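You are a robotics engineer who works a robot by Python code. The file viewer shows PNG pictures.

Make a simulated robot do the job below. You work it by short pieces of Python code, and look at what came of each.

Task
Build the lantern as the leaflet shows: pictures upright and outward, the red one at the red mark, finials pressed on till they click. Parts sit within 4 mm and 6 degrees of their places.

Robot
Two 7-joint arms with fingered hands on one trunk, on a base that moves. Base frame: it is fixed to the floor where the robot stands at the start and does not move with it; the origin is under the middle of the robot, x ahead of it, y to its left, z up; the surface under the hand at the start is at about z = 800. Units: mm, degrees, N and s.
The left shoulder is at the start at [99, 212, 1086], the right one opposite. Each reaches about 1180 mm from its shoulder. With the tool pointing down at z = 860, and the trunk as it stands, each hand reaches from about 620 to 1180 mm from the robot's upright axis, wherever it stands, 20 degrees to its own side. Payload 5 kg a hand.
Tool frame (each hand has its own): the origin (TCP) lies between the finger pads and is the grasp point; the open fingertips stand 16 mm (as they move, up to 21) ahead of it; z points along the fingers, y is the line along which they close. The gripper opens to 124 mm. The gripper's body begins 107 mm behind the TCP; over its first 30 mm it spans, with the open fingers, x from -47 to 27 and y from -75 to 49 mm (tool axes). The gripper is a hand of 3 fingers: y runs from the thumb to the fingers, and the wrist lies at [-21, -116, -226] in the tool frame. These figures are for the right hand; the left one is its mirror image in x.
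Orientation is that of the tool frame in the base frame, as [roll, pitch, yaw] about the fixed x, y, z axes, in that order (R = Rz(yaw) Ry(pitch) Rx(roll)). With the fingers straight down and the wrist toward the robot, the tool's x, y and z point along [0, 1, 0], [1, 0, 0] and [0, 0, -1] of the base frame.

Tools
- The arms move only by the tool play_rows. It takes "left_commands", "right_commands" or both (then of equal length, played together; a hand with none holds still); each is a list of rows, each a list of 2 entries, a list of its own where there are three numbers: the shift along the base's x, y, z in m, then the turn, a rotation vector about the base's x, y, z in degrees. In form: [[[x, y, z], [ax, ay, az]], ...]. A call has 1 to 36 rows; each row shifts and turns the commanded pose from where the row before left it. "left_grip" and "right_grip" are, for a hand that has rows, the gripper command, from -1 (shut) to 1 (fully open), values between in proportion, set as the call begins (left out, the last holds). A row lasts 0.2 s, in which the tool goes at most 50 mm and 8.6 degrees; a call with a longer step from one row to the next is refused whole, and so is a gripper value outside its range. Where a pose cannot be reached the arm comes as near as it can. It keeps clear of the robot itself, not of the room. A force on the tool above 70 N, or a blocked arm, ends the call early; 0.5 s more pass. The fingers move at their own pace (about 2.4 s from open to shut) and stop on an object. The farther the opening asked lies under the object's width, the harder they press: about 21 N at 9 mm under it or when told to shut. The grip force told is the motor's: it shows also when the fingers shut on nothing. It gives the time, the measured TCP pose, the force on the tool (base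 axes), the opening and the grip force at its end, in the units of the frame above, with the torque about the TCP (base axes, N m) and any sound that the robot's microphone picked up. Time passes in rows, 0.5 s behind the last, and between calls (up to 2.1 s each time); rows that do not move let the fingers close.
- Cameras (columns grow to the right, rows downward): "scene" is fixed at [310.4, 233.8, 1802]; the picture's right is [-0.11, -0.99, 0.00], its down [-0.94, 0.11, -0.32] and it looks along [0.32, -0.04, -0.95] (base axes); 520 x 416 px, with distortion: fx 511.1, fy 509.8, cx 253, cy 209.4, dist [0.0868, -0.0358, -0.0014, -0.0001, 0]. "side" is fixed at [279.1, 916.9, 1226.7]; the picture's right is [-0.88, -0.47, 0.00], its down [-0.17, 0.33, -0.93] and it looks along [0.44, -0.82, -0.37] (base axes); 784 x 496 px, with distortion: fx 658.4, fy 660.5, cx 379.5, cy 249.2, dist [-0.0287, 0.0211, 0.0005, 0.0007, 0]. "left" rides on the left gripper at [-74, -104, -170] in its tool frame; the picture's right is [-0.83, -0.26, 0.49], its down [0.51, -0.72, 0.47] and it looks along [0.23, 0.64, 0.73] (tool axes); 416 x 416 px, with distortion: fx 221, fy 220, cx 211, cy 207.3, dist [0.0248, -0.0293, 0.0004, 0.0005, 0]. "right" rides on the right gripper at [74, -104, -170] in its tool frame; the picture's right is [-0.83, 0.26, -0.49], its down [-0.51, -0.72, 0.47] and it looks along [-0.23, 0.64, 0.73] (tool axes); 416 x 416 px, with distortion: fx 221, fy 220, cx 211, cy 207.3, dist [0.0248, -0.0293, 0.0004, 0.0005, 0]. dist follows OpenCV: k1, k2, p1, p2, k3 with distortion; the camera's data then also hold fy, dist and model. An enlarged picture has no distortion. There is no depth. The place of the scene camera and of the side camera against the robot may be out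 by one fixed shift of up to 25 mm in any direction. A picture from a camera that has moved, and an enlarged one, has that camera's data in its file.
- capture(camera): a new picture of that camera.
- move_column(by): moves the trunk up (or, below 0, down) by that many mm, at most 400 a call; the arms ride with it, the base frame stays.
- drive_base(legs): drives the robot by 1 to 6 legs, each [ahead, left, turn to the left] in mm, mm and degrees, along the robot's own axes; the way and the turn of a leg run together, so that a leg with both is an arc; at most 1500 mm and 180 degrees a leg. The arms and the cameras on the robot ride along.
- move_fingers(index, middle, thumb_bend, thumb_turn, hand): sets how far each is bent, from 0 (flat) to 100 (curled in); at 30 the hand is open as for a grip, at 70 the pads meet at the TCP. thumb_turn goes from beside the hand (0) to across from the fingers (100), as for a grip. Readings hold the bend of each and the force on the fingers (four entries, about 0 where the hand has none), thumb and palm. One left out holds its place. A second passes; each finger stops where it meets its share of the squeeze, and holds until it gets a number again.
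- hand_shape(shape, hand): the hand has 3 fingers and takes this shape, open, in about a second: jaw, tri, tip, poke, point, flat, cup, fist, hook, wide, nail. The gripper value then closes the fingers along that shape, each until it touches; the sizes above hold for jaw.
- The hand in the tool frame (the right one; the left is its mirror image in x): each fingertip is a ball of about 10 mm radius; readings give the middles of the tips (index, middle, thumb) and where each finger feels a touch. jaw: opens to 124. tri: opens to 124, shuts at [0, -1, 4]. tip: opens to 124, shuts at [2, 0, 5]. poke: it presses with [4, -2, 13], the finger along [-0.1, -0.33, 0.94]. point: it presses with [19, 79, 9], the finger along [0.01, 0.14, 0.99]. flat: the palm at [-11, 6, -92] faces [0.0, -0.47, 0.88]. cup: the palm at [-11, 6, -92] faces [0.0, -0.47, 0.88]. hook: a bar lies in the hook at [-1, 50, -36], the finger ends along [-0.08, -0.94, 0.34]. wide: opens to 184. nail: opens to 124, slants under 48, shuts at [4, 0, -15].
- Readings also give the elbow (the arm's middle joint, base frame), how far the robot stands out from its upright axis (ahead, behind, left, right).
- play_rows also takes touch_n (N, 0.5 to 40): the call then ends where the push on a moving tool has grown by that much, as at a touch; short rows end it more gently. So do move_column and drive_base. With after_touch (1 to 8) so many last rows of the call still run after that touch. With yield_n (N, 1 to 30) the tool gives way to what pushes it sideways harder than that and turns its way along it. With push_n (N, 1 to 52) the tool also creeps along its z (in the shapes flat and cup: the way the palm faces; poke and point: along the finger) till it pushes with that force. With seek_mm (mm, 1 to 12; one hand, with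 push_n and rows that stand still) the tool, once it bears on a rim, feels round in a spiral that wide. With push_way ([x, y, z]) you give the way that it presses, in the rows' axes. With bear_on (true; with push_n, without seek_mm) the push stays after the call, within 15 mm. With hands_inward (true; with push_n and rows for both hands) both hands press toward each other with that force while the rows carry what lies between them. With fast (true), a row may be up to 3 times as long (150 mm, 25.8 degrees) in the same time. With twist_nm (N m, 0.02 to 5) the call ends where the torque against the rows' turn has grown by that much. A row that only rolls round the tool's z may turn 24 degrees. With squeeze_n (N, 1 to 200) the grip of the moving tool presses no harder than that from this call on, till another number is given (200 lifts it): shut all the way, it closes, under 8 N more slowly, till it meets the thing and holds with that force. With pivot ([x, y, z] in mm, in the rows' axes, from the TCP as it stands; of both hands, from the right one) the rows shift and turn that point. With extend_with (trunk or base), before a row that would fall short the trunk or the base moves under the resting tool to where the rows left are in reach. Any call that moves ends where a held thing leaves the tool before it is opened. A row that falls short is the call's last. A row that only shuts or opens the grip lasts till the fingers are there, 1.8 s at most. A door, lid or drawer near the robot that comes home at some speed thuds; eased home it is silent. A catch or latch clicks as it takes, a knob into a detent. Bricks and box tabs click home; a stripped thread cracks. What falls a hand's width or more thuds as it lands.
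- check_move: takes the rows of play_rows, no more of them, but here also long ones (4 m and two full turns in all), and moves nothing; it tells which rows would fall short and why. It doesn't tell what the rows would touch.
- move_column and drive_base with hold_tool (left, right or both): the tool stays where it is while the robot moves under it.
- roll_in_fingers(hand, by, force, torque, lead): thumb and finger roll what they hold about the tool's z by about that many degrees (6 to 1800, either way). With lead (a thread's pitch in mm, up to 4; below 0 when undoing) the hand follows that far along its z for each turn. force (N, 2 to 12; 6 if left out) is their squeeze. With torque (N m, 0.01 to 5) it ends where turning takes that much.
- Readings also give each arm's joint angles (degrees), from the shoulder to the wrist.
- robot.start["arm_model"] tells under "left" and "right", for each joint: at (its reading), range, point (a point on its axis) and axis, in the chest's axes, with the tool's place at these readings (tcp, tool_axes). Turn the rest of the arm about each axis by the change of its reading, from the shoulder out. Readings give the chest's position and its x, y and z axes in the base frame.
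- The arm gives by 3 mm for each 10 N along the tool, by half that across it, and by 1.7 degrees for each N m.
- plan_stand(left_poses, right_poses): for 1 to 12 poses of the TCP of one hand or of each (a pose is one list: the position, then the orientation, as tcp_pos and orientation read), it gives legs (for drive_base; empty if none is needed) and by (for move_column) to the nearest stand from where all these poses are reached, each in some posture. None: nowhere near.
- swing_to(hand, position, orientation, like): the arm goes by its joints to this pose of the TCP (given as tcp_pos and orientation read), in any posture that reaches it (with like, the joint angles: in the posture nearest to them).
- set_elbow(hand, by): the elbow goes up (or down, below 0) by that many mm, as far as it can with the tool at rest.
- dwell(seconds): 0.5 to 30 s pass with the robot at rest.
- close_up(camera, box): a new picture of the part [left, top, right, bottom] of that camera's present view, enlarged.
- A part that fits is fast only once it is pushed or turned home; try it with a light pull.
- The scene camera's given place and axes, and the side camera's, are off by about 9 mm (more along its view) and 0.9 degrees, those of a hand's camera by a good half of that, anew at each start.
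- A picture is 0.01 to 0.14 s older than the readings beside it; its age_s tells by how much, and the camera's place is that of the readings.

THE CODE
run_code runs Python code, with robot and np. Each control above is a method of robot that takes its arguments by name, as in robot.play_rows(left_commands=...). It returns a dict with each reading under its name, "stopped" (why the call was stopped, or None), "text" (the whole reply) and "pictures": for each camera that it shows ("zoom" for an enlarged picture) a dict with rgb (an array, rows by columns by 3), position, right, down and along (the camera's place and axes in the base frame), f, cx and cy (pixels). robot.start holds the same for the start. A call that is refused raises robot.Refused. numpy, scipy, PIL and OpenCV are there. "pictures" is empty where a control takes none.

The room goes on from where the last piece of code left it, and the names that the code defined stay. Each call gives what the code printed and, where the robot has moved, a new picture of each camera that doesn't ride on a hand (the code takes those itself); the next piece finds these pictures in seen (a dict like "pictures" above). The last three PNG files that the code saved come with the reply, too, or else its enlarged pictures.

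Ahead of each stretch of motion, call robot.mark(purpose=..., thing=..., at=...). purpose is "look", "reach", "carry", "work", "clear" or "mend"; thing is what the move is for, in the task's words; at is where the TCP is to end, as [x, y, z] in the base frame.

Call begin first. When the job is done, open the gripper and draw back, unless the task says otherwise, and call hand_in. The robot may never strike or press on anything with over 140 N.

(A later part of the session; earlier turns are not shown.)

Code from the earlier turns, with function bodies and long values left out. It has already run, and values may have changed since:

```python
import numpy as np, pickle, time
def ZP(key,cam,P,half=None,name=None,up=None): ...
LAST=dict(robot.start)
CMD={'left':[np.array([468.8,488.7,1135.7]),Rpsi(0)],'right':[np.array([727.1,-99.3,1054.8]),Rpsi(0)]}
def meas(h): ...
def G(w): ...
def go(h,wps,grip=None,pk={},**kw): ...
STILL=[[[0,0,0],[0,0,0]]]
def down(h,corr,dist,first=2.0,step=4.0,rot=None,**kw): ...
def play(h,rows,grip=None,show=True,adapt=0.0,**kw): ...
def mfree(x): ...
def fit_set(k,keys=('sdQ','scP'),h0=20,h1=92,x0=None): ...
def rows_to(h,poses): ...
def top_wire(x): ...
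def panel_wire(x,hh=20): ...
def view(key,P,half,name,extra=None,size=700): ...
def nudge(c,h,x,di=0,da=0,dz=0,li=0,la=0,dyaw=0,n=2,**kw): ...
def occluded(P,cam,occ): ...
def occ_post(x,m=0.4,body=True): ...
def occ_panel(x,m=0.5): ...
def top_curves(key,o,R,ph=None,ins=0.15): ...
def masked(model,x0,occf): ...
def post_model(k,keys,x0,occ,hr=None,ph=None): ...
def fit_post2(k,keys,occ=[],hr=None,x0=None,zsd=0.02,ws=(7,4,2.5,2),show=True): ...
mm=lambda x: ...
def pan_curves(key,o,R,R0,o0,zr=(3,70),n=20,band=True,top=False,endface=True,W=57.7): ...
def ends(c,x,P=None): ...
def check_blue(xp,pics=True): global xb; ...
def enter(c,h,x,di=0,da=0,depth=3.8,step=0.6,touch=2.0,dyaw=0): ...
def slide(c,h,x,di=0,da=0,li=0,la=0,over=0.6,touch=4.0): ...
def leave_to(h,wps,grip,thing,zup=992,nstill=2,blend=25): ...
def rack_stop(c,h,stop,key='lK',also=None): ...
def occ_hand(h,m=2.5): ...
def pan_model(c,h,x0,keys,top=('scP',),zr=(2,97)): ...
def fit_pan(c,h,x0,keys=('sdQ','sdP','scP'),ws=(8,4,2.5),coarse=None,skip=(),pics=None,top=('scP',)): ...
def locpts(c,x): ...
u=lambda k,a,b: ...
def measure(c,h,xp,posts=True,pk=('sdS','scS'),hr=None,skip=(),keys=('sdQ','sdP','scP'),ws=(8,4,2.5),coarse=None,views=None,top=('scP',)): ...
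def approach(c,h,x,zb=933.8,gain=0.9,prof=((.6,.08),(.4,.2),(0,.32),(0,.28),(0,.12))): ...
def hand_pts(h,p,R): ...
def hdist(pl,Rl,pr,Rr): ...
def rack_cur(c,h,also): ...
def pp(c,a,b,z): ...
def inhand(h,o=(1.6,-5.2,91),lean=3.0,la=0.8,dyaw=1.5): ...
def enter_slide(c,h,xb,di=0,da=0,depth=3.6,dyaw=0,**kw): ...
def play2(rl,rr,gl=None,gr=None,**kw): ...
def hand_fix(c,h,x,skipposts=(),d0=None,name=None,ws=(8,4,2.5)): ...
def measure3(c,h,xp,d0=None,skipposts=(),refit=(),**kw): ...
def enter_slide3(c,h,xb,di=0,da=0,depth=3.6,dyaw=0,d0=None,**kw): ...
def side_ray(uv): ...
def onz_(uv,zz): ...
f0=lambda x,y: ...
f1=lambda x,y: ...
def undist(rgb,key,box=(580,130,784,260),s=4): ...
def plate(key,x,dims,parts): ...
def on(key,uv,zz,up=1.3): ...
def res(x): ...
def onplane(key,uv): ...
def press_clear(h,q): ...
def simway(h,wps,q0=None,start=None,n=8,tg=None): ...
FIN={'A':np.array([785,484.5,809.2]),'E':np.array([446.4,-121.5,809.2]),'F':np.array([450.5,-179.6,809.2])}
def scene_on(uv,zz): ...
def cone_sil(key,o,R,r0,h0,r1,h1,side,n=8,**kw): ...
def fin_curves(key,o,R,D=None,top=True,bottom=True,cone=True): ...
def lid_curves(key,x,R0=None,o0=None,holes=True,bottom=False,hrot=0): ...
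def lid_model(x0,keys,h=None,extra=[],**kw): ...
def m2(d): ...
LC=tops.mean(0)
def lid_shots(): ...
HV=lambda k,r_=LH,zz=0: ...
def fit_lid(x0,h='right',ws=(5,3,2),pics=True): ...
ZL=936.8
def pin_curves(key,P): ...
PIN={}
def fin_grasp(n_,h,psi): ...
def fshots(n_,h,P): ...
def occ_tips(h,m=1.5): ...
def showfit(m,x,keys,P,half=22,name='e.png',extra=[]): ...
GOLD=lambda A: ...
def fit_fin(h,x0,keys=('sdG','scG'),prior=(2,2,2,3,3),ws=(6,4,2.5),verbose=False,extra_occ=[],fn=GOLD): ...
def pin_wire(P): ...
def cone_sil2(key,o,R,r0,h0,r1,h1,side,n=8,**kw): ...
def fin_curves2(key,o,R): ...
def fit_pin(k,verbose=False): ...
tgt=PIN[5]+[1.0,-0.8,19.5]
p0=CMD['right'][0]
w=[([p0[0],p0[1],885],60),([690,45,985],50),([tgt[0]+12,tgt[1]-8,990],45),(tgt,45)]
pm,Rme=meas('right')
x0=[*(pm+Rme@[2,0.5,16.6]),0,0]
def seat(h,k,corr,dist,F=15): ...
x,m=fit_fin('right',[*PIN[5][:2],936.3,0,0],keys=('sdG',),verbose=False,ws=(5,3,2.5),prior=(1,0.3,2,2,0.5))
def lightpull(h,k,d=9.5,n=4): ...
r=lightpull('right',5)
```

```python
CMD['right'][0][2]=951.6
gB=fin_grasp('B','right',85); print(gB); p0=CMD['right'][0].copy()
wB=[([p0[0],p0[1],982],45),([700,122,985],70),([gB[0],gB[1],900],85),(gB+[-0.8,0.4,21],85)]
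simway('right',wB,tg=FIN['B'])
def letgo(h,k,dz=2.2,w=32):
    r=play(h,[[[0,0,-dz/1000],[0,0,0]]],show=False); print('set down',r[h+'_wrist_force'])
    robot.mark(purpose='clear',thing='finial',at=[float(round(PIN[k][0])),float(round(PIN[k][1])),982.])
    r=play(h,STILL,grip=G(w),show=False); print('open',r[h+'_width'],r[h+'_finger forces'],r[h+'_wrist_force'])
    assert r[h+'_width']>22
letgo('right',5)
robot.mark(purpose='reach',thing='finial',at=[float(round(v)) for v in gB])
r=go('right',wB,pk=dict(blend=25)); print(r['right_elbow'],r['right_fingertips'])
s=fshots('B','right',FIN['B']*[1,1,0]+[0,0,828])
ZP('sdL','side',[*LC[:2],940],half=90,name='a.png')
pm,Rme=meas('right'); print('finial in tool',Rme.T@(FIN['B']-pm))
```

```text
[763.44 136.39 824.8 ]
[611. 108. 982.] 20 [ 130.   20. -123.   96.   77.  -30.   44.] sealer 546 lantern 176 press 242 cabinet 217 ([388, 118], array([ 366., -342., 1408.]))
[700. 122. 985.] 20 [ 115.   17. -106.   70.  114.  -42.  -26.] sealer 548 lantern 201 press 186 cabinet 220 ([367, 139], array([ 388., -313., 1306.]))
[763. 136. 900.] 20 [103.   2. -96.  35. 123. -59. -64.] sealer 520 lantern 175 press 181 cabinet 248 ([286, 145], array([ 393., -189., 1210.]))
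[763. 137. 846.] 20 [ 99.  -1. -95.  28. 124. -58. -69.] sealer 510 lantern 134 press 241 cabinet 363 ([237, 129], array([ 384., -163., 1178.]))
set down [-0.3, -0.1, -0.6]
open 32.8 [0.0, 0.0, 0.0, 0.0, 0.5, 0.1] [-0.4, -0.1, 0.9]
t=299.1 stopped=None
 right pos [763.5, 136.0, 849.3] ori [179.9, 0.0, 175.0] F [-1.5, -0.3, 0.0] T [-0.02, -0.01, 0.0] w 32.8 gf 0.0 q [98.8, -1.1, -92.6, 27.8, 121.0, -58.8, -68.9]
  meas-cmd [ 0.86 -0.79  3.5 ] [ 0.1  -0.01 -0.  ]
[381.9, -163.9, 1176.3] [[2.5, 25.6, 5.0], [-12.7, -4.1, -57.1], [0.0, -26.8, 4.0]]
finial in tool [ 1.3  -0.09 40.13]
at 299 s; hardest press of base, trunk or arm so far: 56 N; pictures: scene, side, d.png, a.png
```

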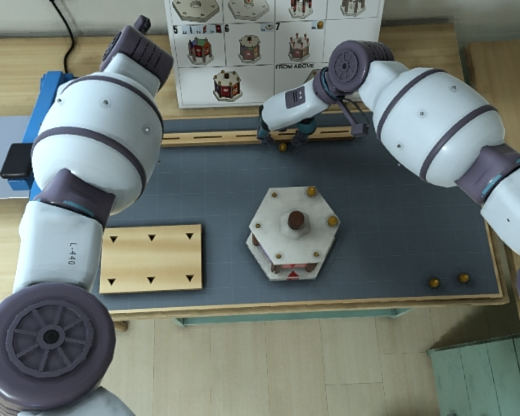

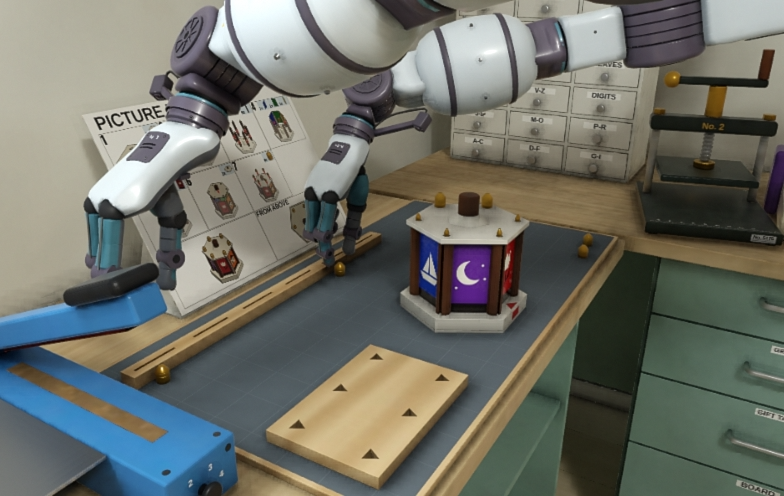

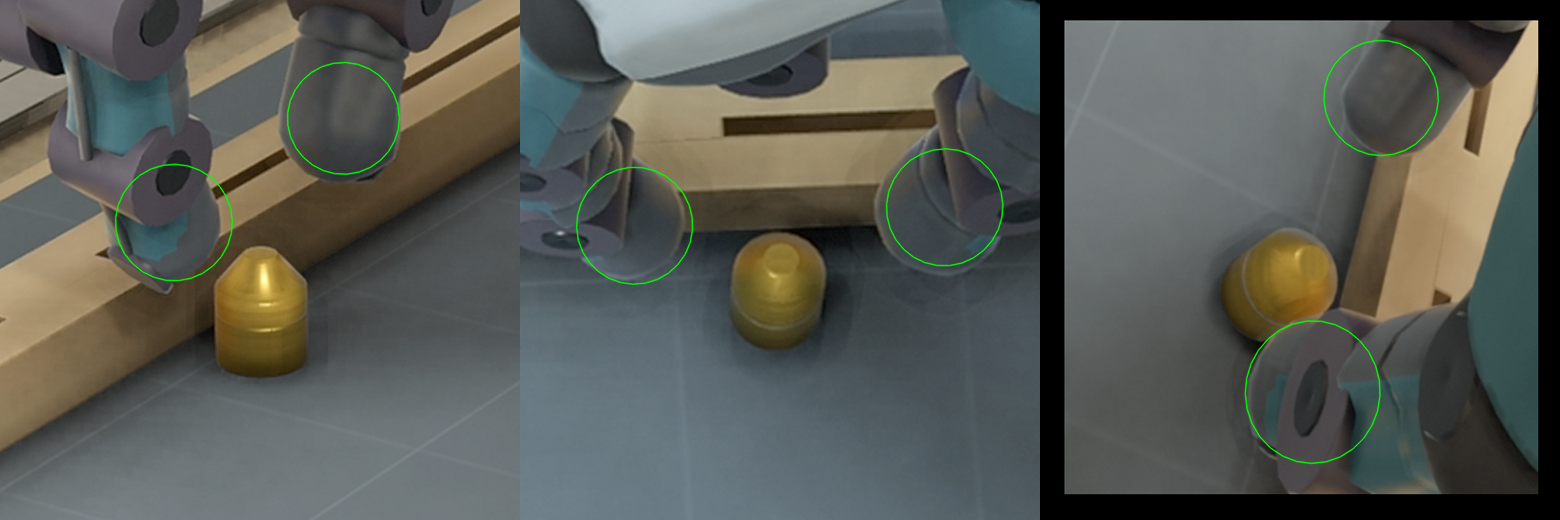

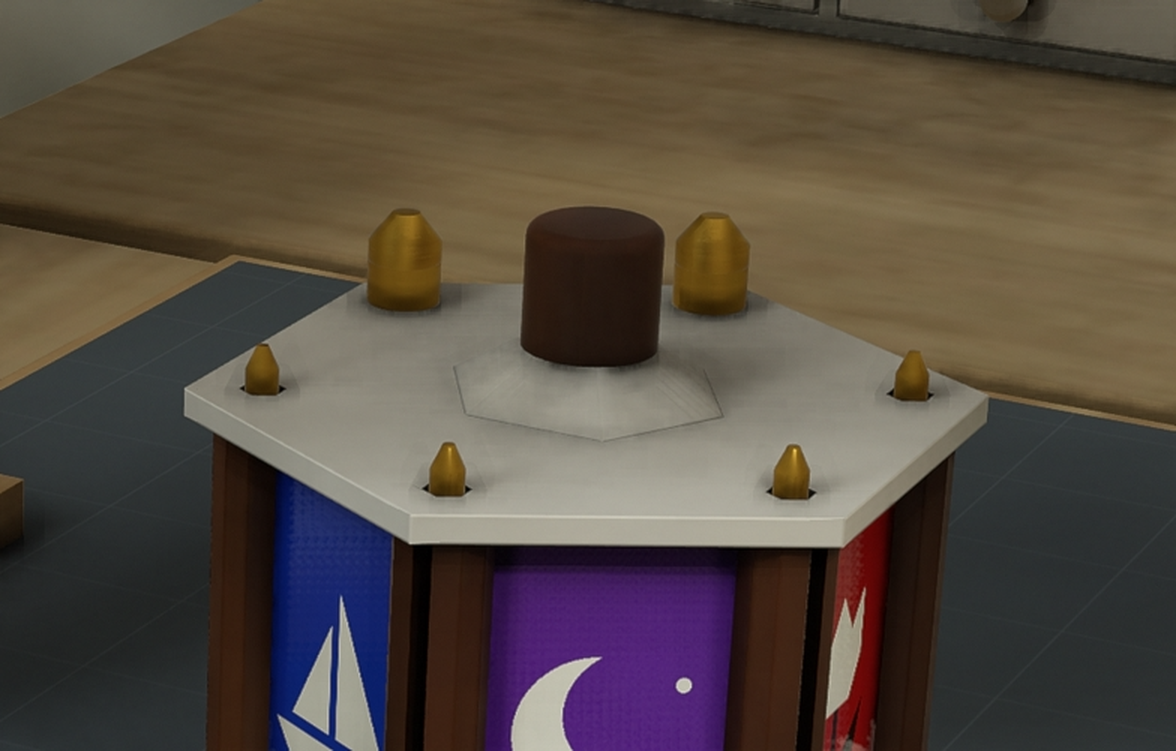

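```python
r=down('right',(-0.8,-0.8),24,first=5,step=4.8,touch_n=5)
print(r['right_fingertips'],r['right_finger forces'])
assert r['stopped'] is None and max(r['right_finger forces'])<1
s=fshots('B','right',FIN['B']*[1,1,0]+[0,0,820])
pm,Rme=meas('right'); print('finial in tool',Rme.T@(FIN['B']-pm))
```

```text
t=300.9 stopped=stopped in row 5 (right hand): the force on the tool changed by as much as was asked; the commanded pose now lies on the row's line, as far along as the tool got
 right pos [761.7, 135.2, 826.0] ori [180.0, 0.1, 175.0] F [0.5, 0.0, -0.9] T [-0.02, -0.02, -0.01] w 32.7 gf 0.1 q [97.0, -2.5, -91.6, 24.6, 120.4, -58.8, -71.2]
  meas-cmd [-0.14 -0.79 -0.07] [-0.01 -0.1  -0.  ]
[[2.5, 25.6, 5.0], [-12.7, -4.1, -57.1], [0.0, -26.8, 4.0]] [0.1, 0.0, 0.0, 0.0, 0.1, 0.0]
Traceback (most recent call last):
  File "code188", line 3, in <module>
    assert r['stopped'] is None and max(r['right_finger forces'])<1
           ^^^^^^^^^^^^^^^^^^^^^^^^^^^^^^^^^^^^^^^^^^^^^^^^^^^^^^^^
AssertionError
at 301 s; hardest press of base, trunk or arm so far: 56 N; pictures: scene, side
```

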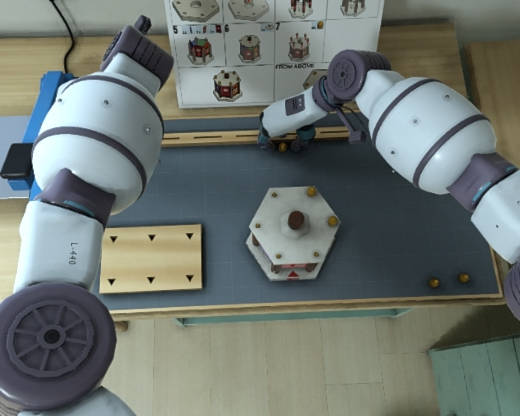

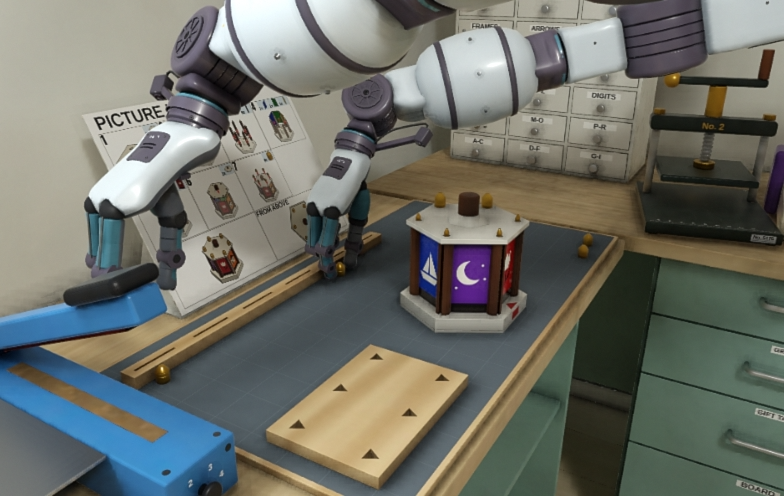

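```python
s=fshots('B','right',FIN['B']*[1,1,0]+[0,0,820])
pm,Rme=meas('right'); print('finial in tool',Rme.T@(FIN['B']-pm),CMD['right'][0])
```

```text
finial in tool [-0.4   0.94 16.83] [761.84 135.99 826.07]
at 301 s; hardest press of base, trunk or arm so far: 56 N; pictures: d.png
```

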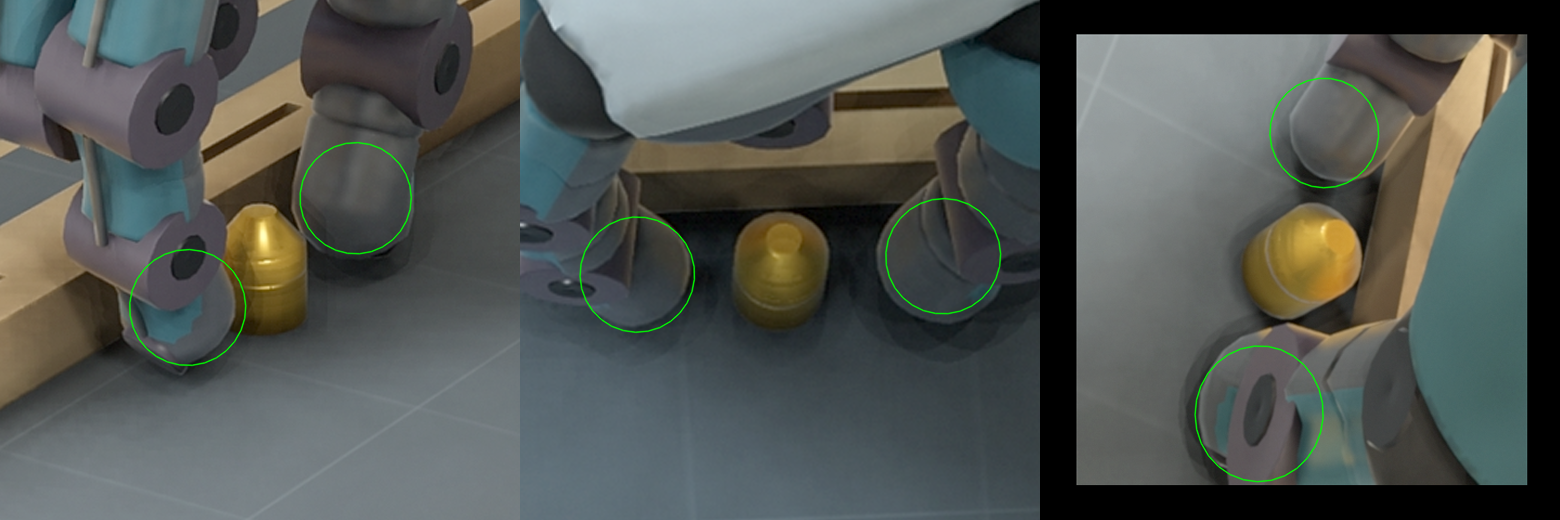

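```python
r=play('right',[[[0.0014,0.0005,0.0],[0,0,0]]]+STILL*6,grip=G(7))
print(r['right_fingertips'],r['right_finger forces'],r.get('right_touch'))
s=fshots('B','right',FIN['B']*[1,1,0]+[0,0,820])
pm,Rme=meas('right'); print('finial in tool',Rme.T@(FIN['B']-pm))
CMD['right'][0][2]=pm[2]-1.8
tgt=PIN[0]+[0.6,-0.8,19.8]; p0=CMD['right'][0]
w=[([p0[0],p0[1],885],85),([705,155,985],72),([tgt[0]+14,tgt[1]-3,990],60),(tgt,60)]
simway('right',w,tg=PIN[0])
```

```text
t=303.5 stopped=None
 right pos [764.0, 135.1, 826.0] ori [179.9, 0.1, 175.0] F [-0.9, -0.3, 0.0] T [0.05, 0.02, 0.03] w 11.3 gf 10.5 q [97.0, -3.2, -91.3, 23.0, 120.5, -59.2, -72.0]
  meas-cmd [ 0.76 -1.39 -0.07] [ 0.09 -0.11  0.  ]
[[3.0, 14.8, 4.7], [-12.8, -2.7, -71.5], [1.5, -16.3, 2.9]] [8.7, 0.0, 0.0, 0.0, 8.1, 0.1] [[1.9, 9.6, 6.4], None, [2.6, -7.2, 4.2]]
finial in tool [ 1.9   0.81 16.83]
[763. 136. 885.] 20 [101.   1. -92.  33. 120. -59. -65.] sealer 509 lantern 122 press 241 cabinet 366 ([221, 175], array([ 390., -184., 1196.]))
[705. 155. 985.] 20 [ 112.   13. -101.   66.  111.  -46.  -28.] sealer 515 lantern 175 press 189 cabinet 266 ([257, 170], array([ 394., -284., 1284.]))
[628. 172. 990.] 20 [ 122.   16. -113.   85.   95.  -34.   10.] sealer 503 lantern 193 press 193 cabinet 245 ([244, 97], array([ 385., -307., 1355.]))
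[614. 175. 966.] 20 [ 122.   15. -115.   87.   92.  -32.   14.] sealer 495 lantern 168 press 224 cabinet 245 ([222, 85], array([ 387., -305., 1350.]))
at 304 s; hardest press of base, trunk or arm so far: 56 N; pictures: scene, side, d.png
```

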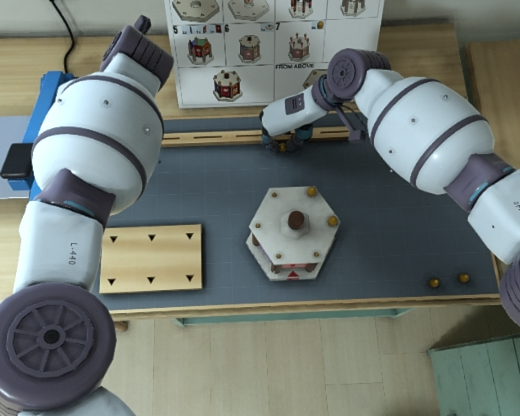

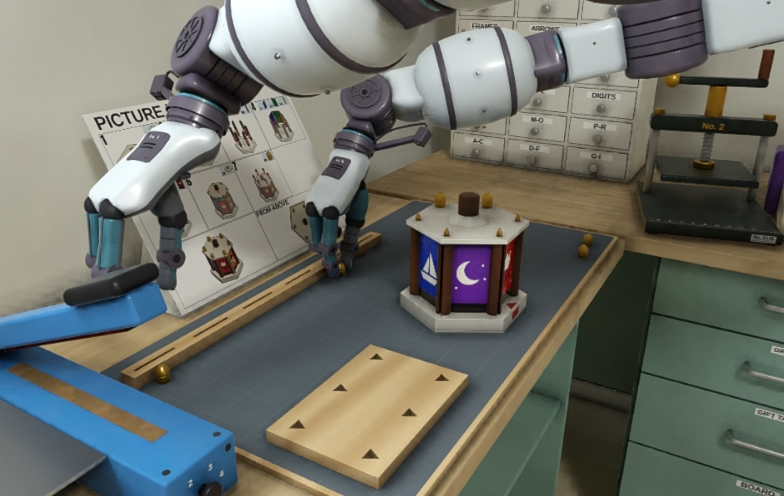

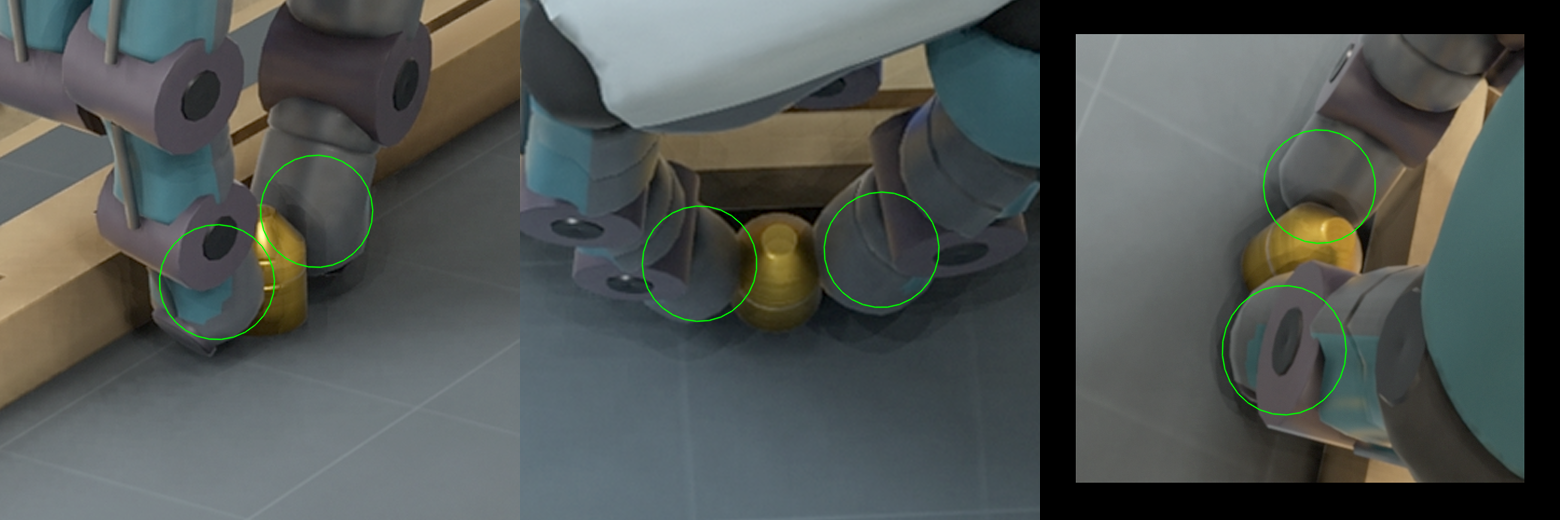

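```python
robot.mark(purpose='carry',thing='finial',at=[float(round(v)) for v in tgt])
r=go('right',w,pk=dict(blend=25))
def hoverfit(h,k,off0):
    print(LAST[h+'_fingertips'],LAST[h+'_finger forces'],LAST.get(h+'_touch'),LAST[h+'_elbow'])
    s=fshots('D',h,PIN[k]+[0,0,8])
    pm,Rme=meas(h); x0=[*(pm+Rme@off0),0,0]
    x,m=fit_fin(h,x0,verbose=True,ws=(7,3,2.5),prior=(2,2,2,1.5,1.5))
    showfit(m,x,('sdG','scG'),PIN[k]+[0,0,8],half=25,extra=pin_wire(PIN[k]))
    print('off from pin',x[:3]-PIN[k],'in tool',Rme.T@(x[:3]-pm)); return x
x=hoverfit('right',0,[1.8,0.3,17])
```

```text
t=306.0 stopped=None
 right pos [614.1, 173.5, 966.4] ori [179.8, 0.0, 150.0] F [-0.3, 0.0, 0.0] T [0.02, 0.02, -0.01] w 9.5 gf 5.7 q [121.5, 15.7, -114.9, 87.5, 91.2, -31.7, 14.4]
  meas-cmd [ 0.13 -1.23  0.46] [ 0.17 -0.1   0.  ]
[[2.5, 16.0, 6.3], [-12.8, -2.7, -71.5], [1.1, -15.4, 3.6]] [5.8, 0.1, 0.1, 0.0, 5.7, 0.1] [[1.0, 8.9, 5.2], None, [2.3, -7.2, 4.0]] [388.2, -308.9, 1350.3]
    sdG sil+1 11/14 in med -0.34
    sdG cone+1 8/8 in med 0.46
    sdG cone-1 2/4 in med -0.97
    sdG arc0 0/13 in med 1.30
    sdG arc20 10/10 in med 0.22
    scG sil-1 1/3 in med 1.36
    scG arc0 8/13 in med 0.23
    scG arc14 8/14 in med 0.24
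    scG arc20 11/12 in med -0.43
finial [612.28 174.66 950.01   0.35   0.6 ] sd [0.08 0.09 0.05 0.38 0.43]
off from pin [-1.09 -0.87  3.87] in tool [ 2.16  0.04 16.39]
at 306 s; hardest press of base, trunk or arm so far: 56 N; pictures: scene, side, d.png, e.png
```

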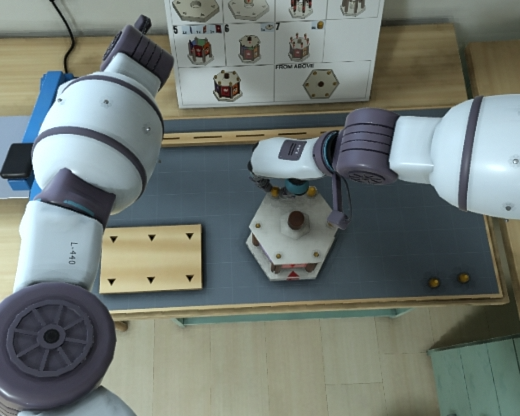

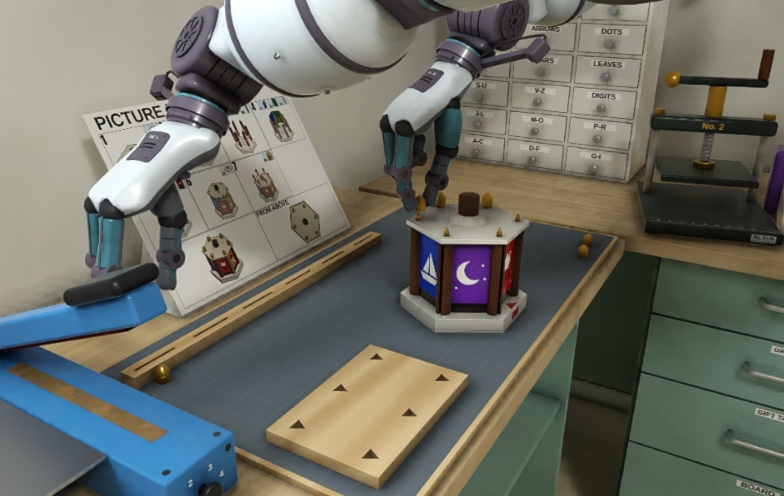

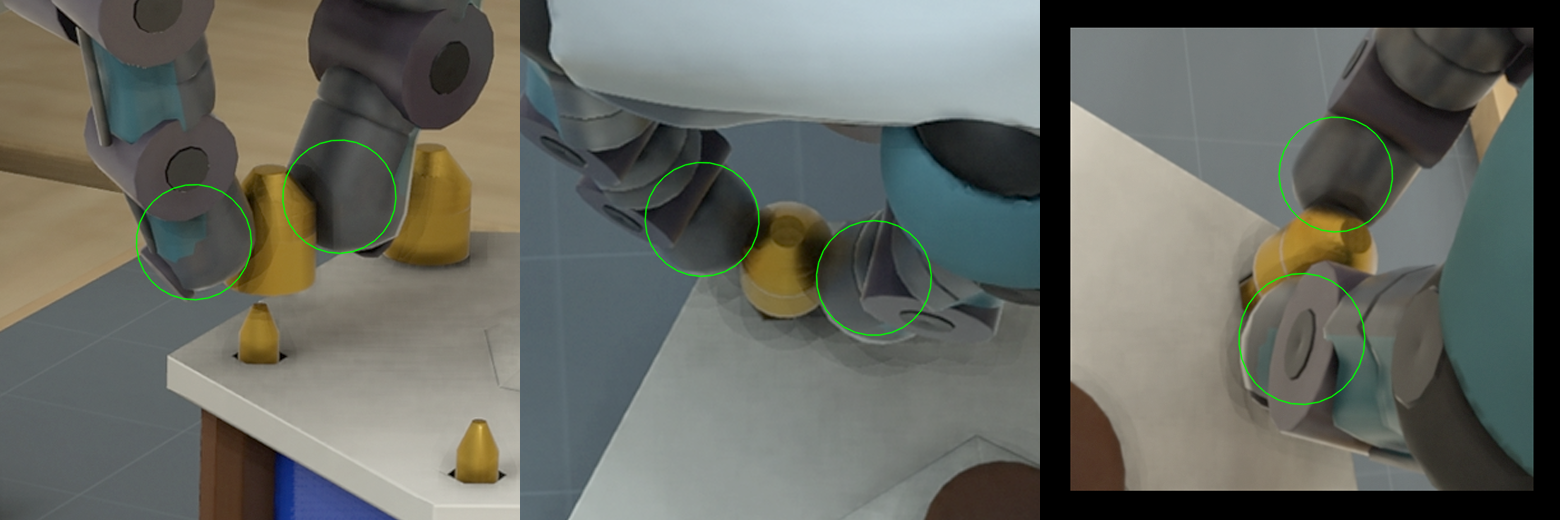

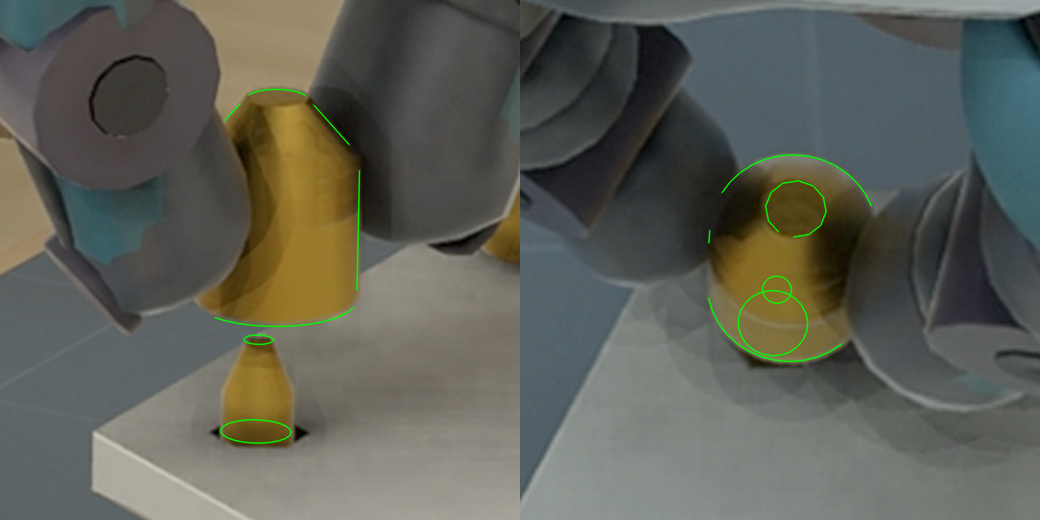

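```python
robot.mark(purpose='work',thing='finial',at=[614.,175.,953.])
r=down('right',(1.1,0.8),12.9,first=1.5,step=2.0,touch_n=3.5)
print(r['right_fingertips'],r['right_finger forces'],r.get('right_touch'))
s=fshots('D','right',PIN[0]+[0,0,4])
x,m=fit_fin('right',[*PIN[0][:2],937.3,0,0],keys=('sdG',),verbose=False,ws=(7,3,2.5),prior=(1,0.3,2,2,0.5)); print(x[2]-ZL)
```

```text
t=307.9 stopped=None
 right pos [615.5, 175.5, 953.6] ori [179.8, 0.0, 150.0] F [0.4, 0.2, -0.3] T [-0.01, 0.02, 0.0] w 11.8 gf 11.9 q [120.4, 15.3, -114.9, 86.6, 90.6, -31.3, 14.2]
  meas-cmd [ 0.43 -0.03  0.56] [ 0.17 -0.1   0.  ]
[[2.1, 14.7, 5.2], [-12.8, -2.7, -71.5], [0.6, -16.2, 3.1]] [11.0, 0.0, 0.1, 0.0, 11.1, 0.0] [[2.2, 8.5, 5.5], None, [1.9, -7.8, 3.1]]
finial [614.61 175.62 937.6   -0.46   0.19] sd [0.16 0.32 0.13 0.48 0.54]
0.7996931587172185
at 308 s; hardest press of base, trunk or arm so far: 56 N; pictures: scene, side, d.png
```

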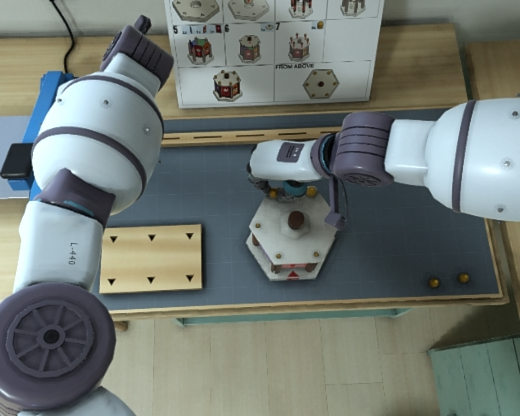

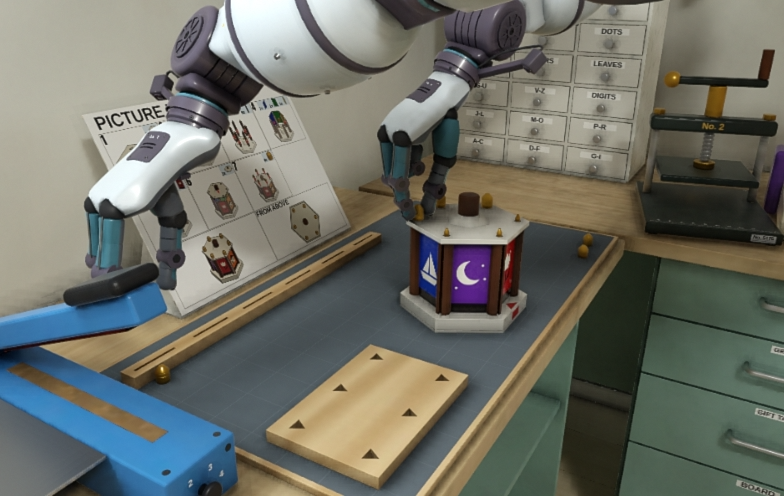

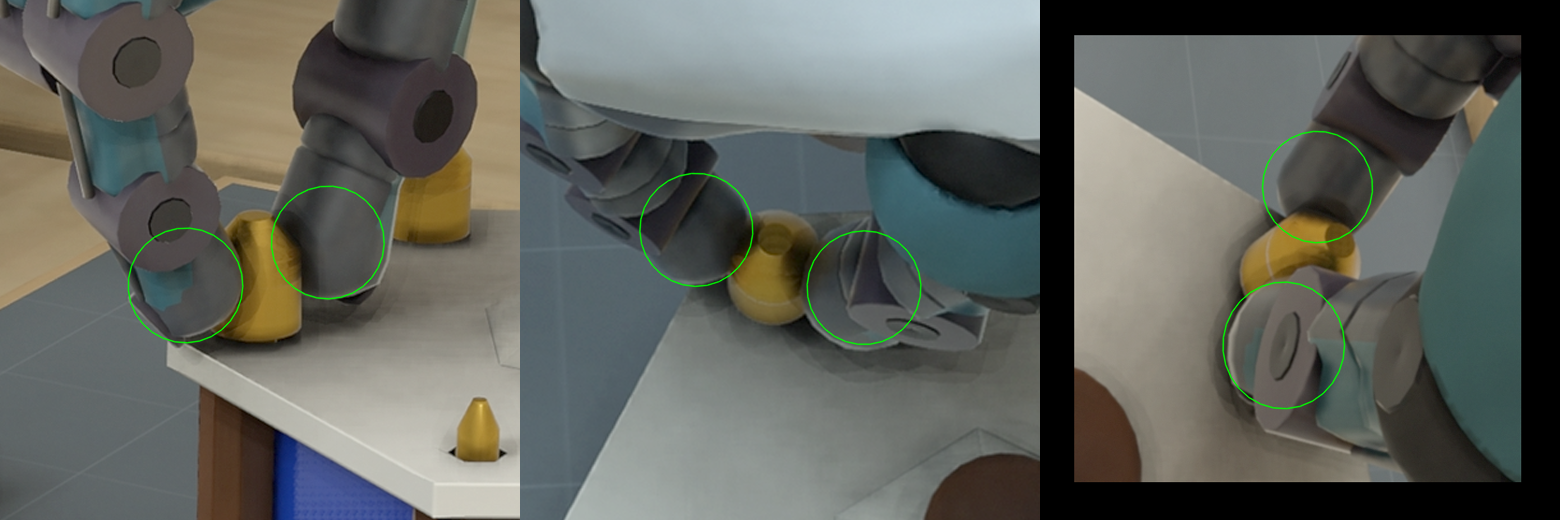

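```python
r=play('right',STILL*5,push_n=15); print(r['right_fingertips'],r['right_finger forces'],r.get('right_touch'),'heard',r.get('heard'))
s=fshots('D','right',PIN[0]+[0,0,4])
x,m=fit_fin('right',[*PIN[0][:2],936.3,0,0],keys=('sdG',),verbose=False,ws=(7,3,2.5),prior=(1,0.3,2,2,0.5)); print(x[2]-ZL)
```

```text
t=309.1 stopped=None
 right pos [614.7, 176.6, 952.6] ori [179.8, -0.1, 150.0] F [-0.4, -0.7, 15.9] T [-0.11, 0.17, 0.01] w 11.7 gf 10.7 q [119.9, 15.2, -114.8, 86.3, 90.4, -31.4, 14.0]
  meas-cmd [-0.37  1.07  0.  ] [ 0.22 -0.01 -0.  ]
   heard snap
[[2.1, 14.7, 5.2], [-12.8, -2.7, -71.5], [0.9, -14.9, 3.5]] [11.2, 0.0, 0.0, 0.0, 22.5, 0.0] [[1.6, 9.2, 5.6], None, [3.3, -13.3, 9.5]] heard snap
finial [615.06 175.48 935.51   0.25  -3.11] sd [0.15 0.31 0.13 0.48 0.82]
-1.2920812342690624
at 309 s; hardest press of base, trunk or arm so far: 56 N; pictures: scene, side, d.png
```

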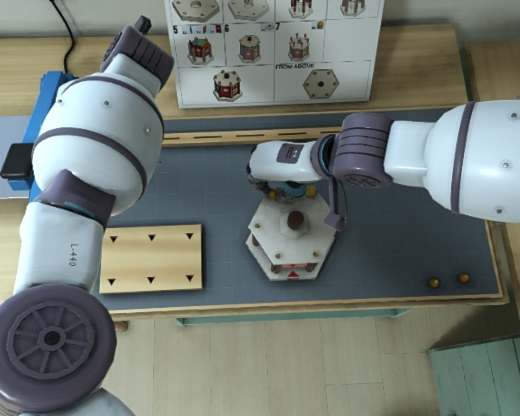

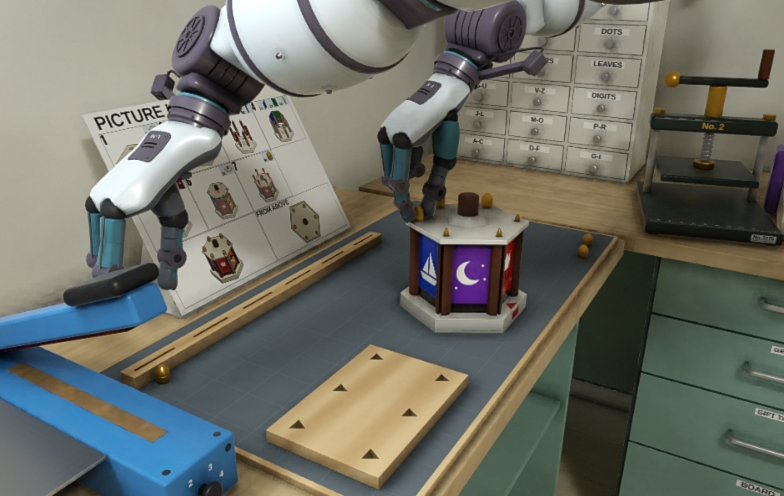

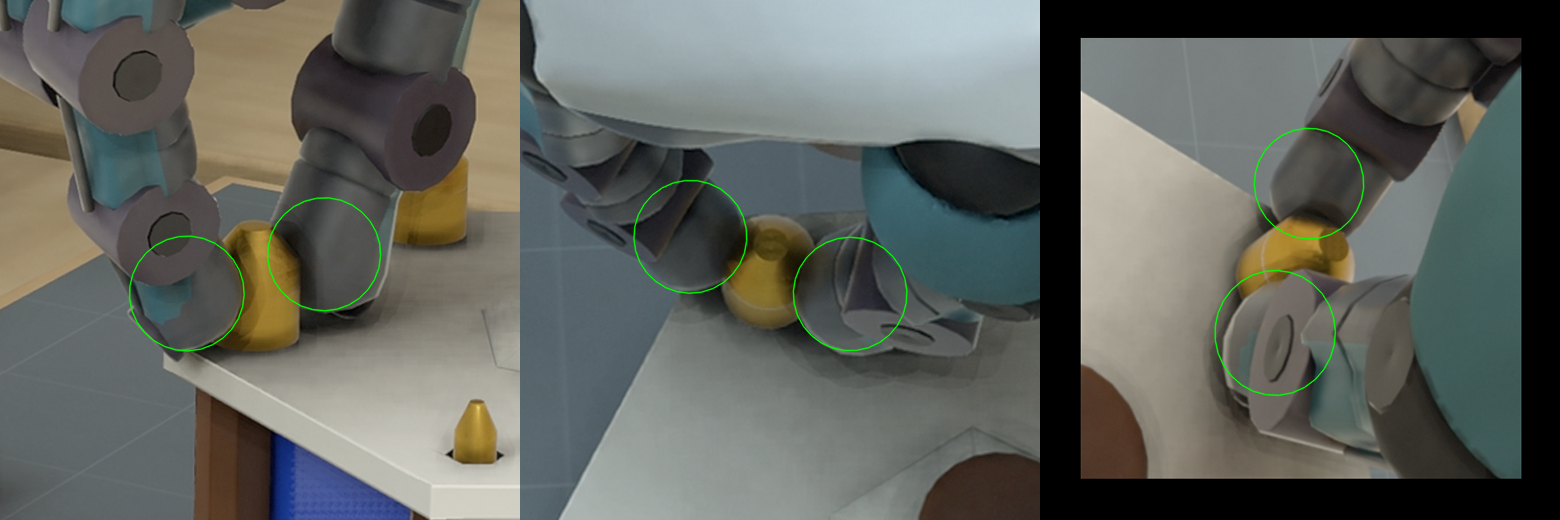

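```python
r=lightpull('right',0,d=9.0)
```

```text
t=310.4 stopped=None
 right pos [614.8, 175.2, 953.8] ori [179.8, 0.0, 150.0] F [0.0, -0.7, 0.7] T [0.03, -0.04, 0.03] w 10.7 gf 8.7 q [120.0, 15.4, -114.6, 86.6, 90.1, -31.6, 14.3]
  meas-cmd [-0.27 -0.33 -7.8 ] [ 0.17 -0.1   0.  ]
mean force [-0.01, 0.16, 0.34] rose 1.1999999999999318 [9.1, 0.0, 0.0, 0.0, 9.2, 0.0]
finial [614.11 175.48 935.87   3.56  -2.25] sd [0.16 0.31 0.13 0.5  0.77]
-0.9333595382772728
at 310 s; hardest press of base, trunk or arm so far: 56 N; pictures: scene, side, d.png
```

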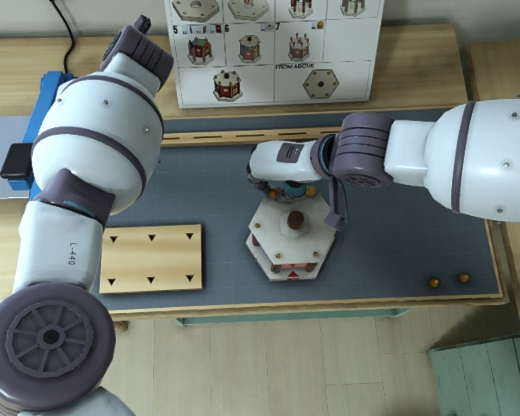

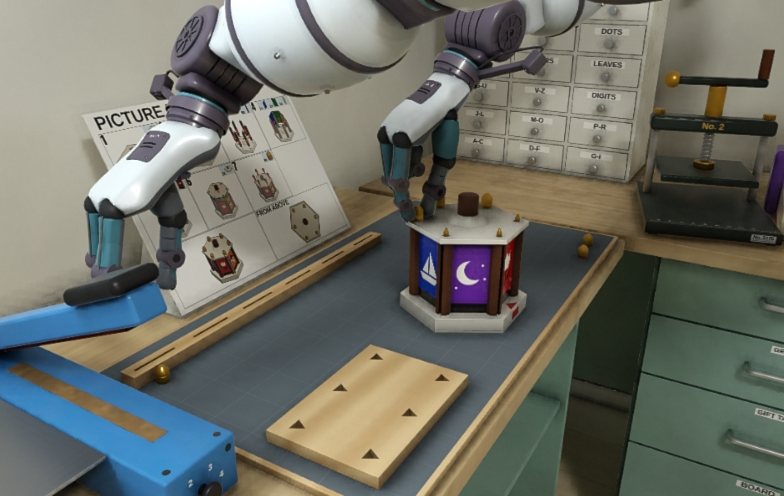

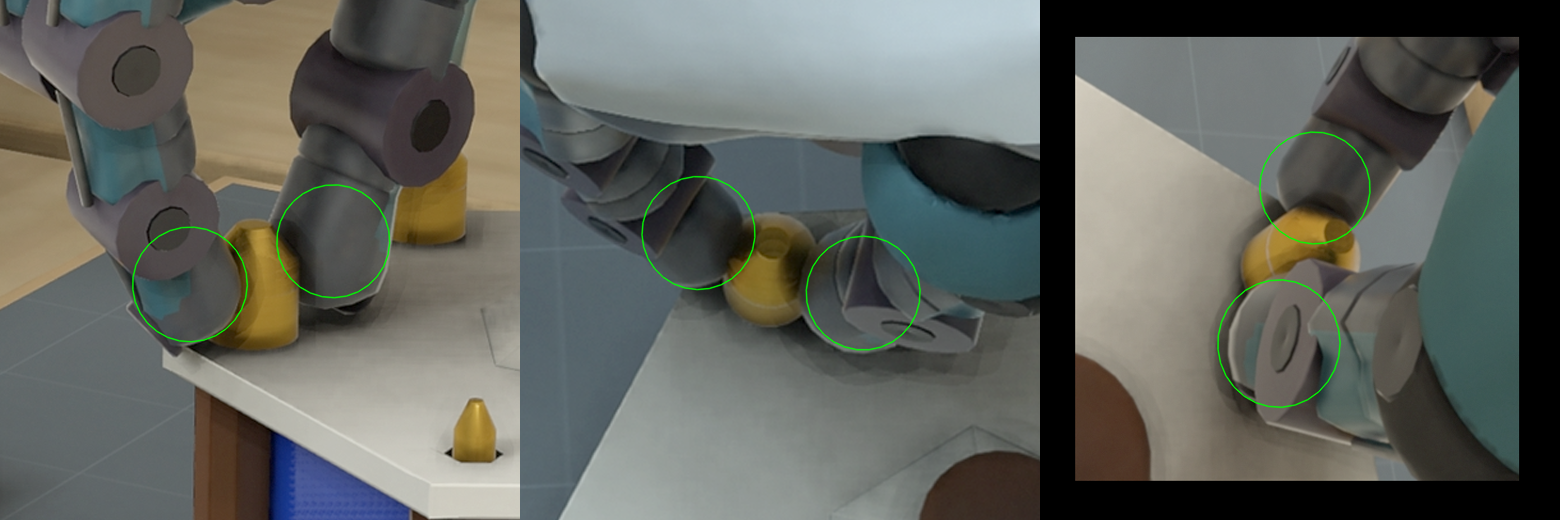

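```python
r=lightpull('right',0,d=1.6,n=1)
```

```text
t=311.5 stopped=None
 right pos [615.0, 177.1, 954.2] ori [179.8, 0.0, 150.0] F [0.3, 0.6, -0.9] T [0.02, -0.01, -0.02] w 10.1 gf 9.7 q [120.1, 15.5, -114.4, 86.7, 90.1, -31.7, 14.2]
  meas-cmd [-0.07  1.57 -9.  ] [ 0.17 -0.1   0.  ]
mean force [-0.15, -0.28, -1.72] rose 0.40000000000009095 [8.4, 0.1, 0.0, 0.0, 8.3, 0.1]
finial [614.08 175.45 937.08   4.03  -3.38] sd [0.17 0.32 0.13 0.5  0.71]
0.27925652293879466
at 311 s; hardest press of base, trunk or arm so far: 56 N; pictures: scene, side, d.png
```

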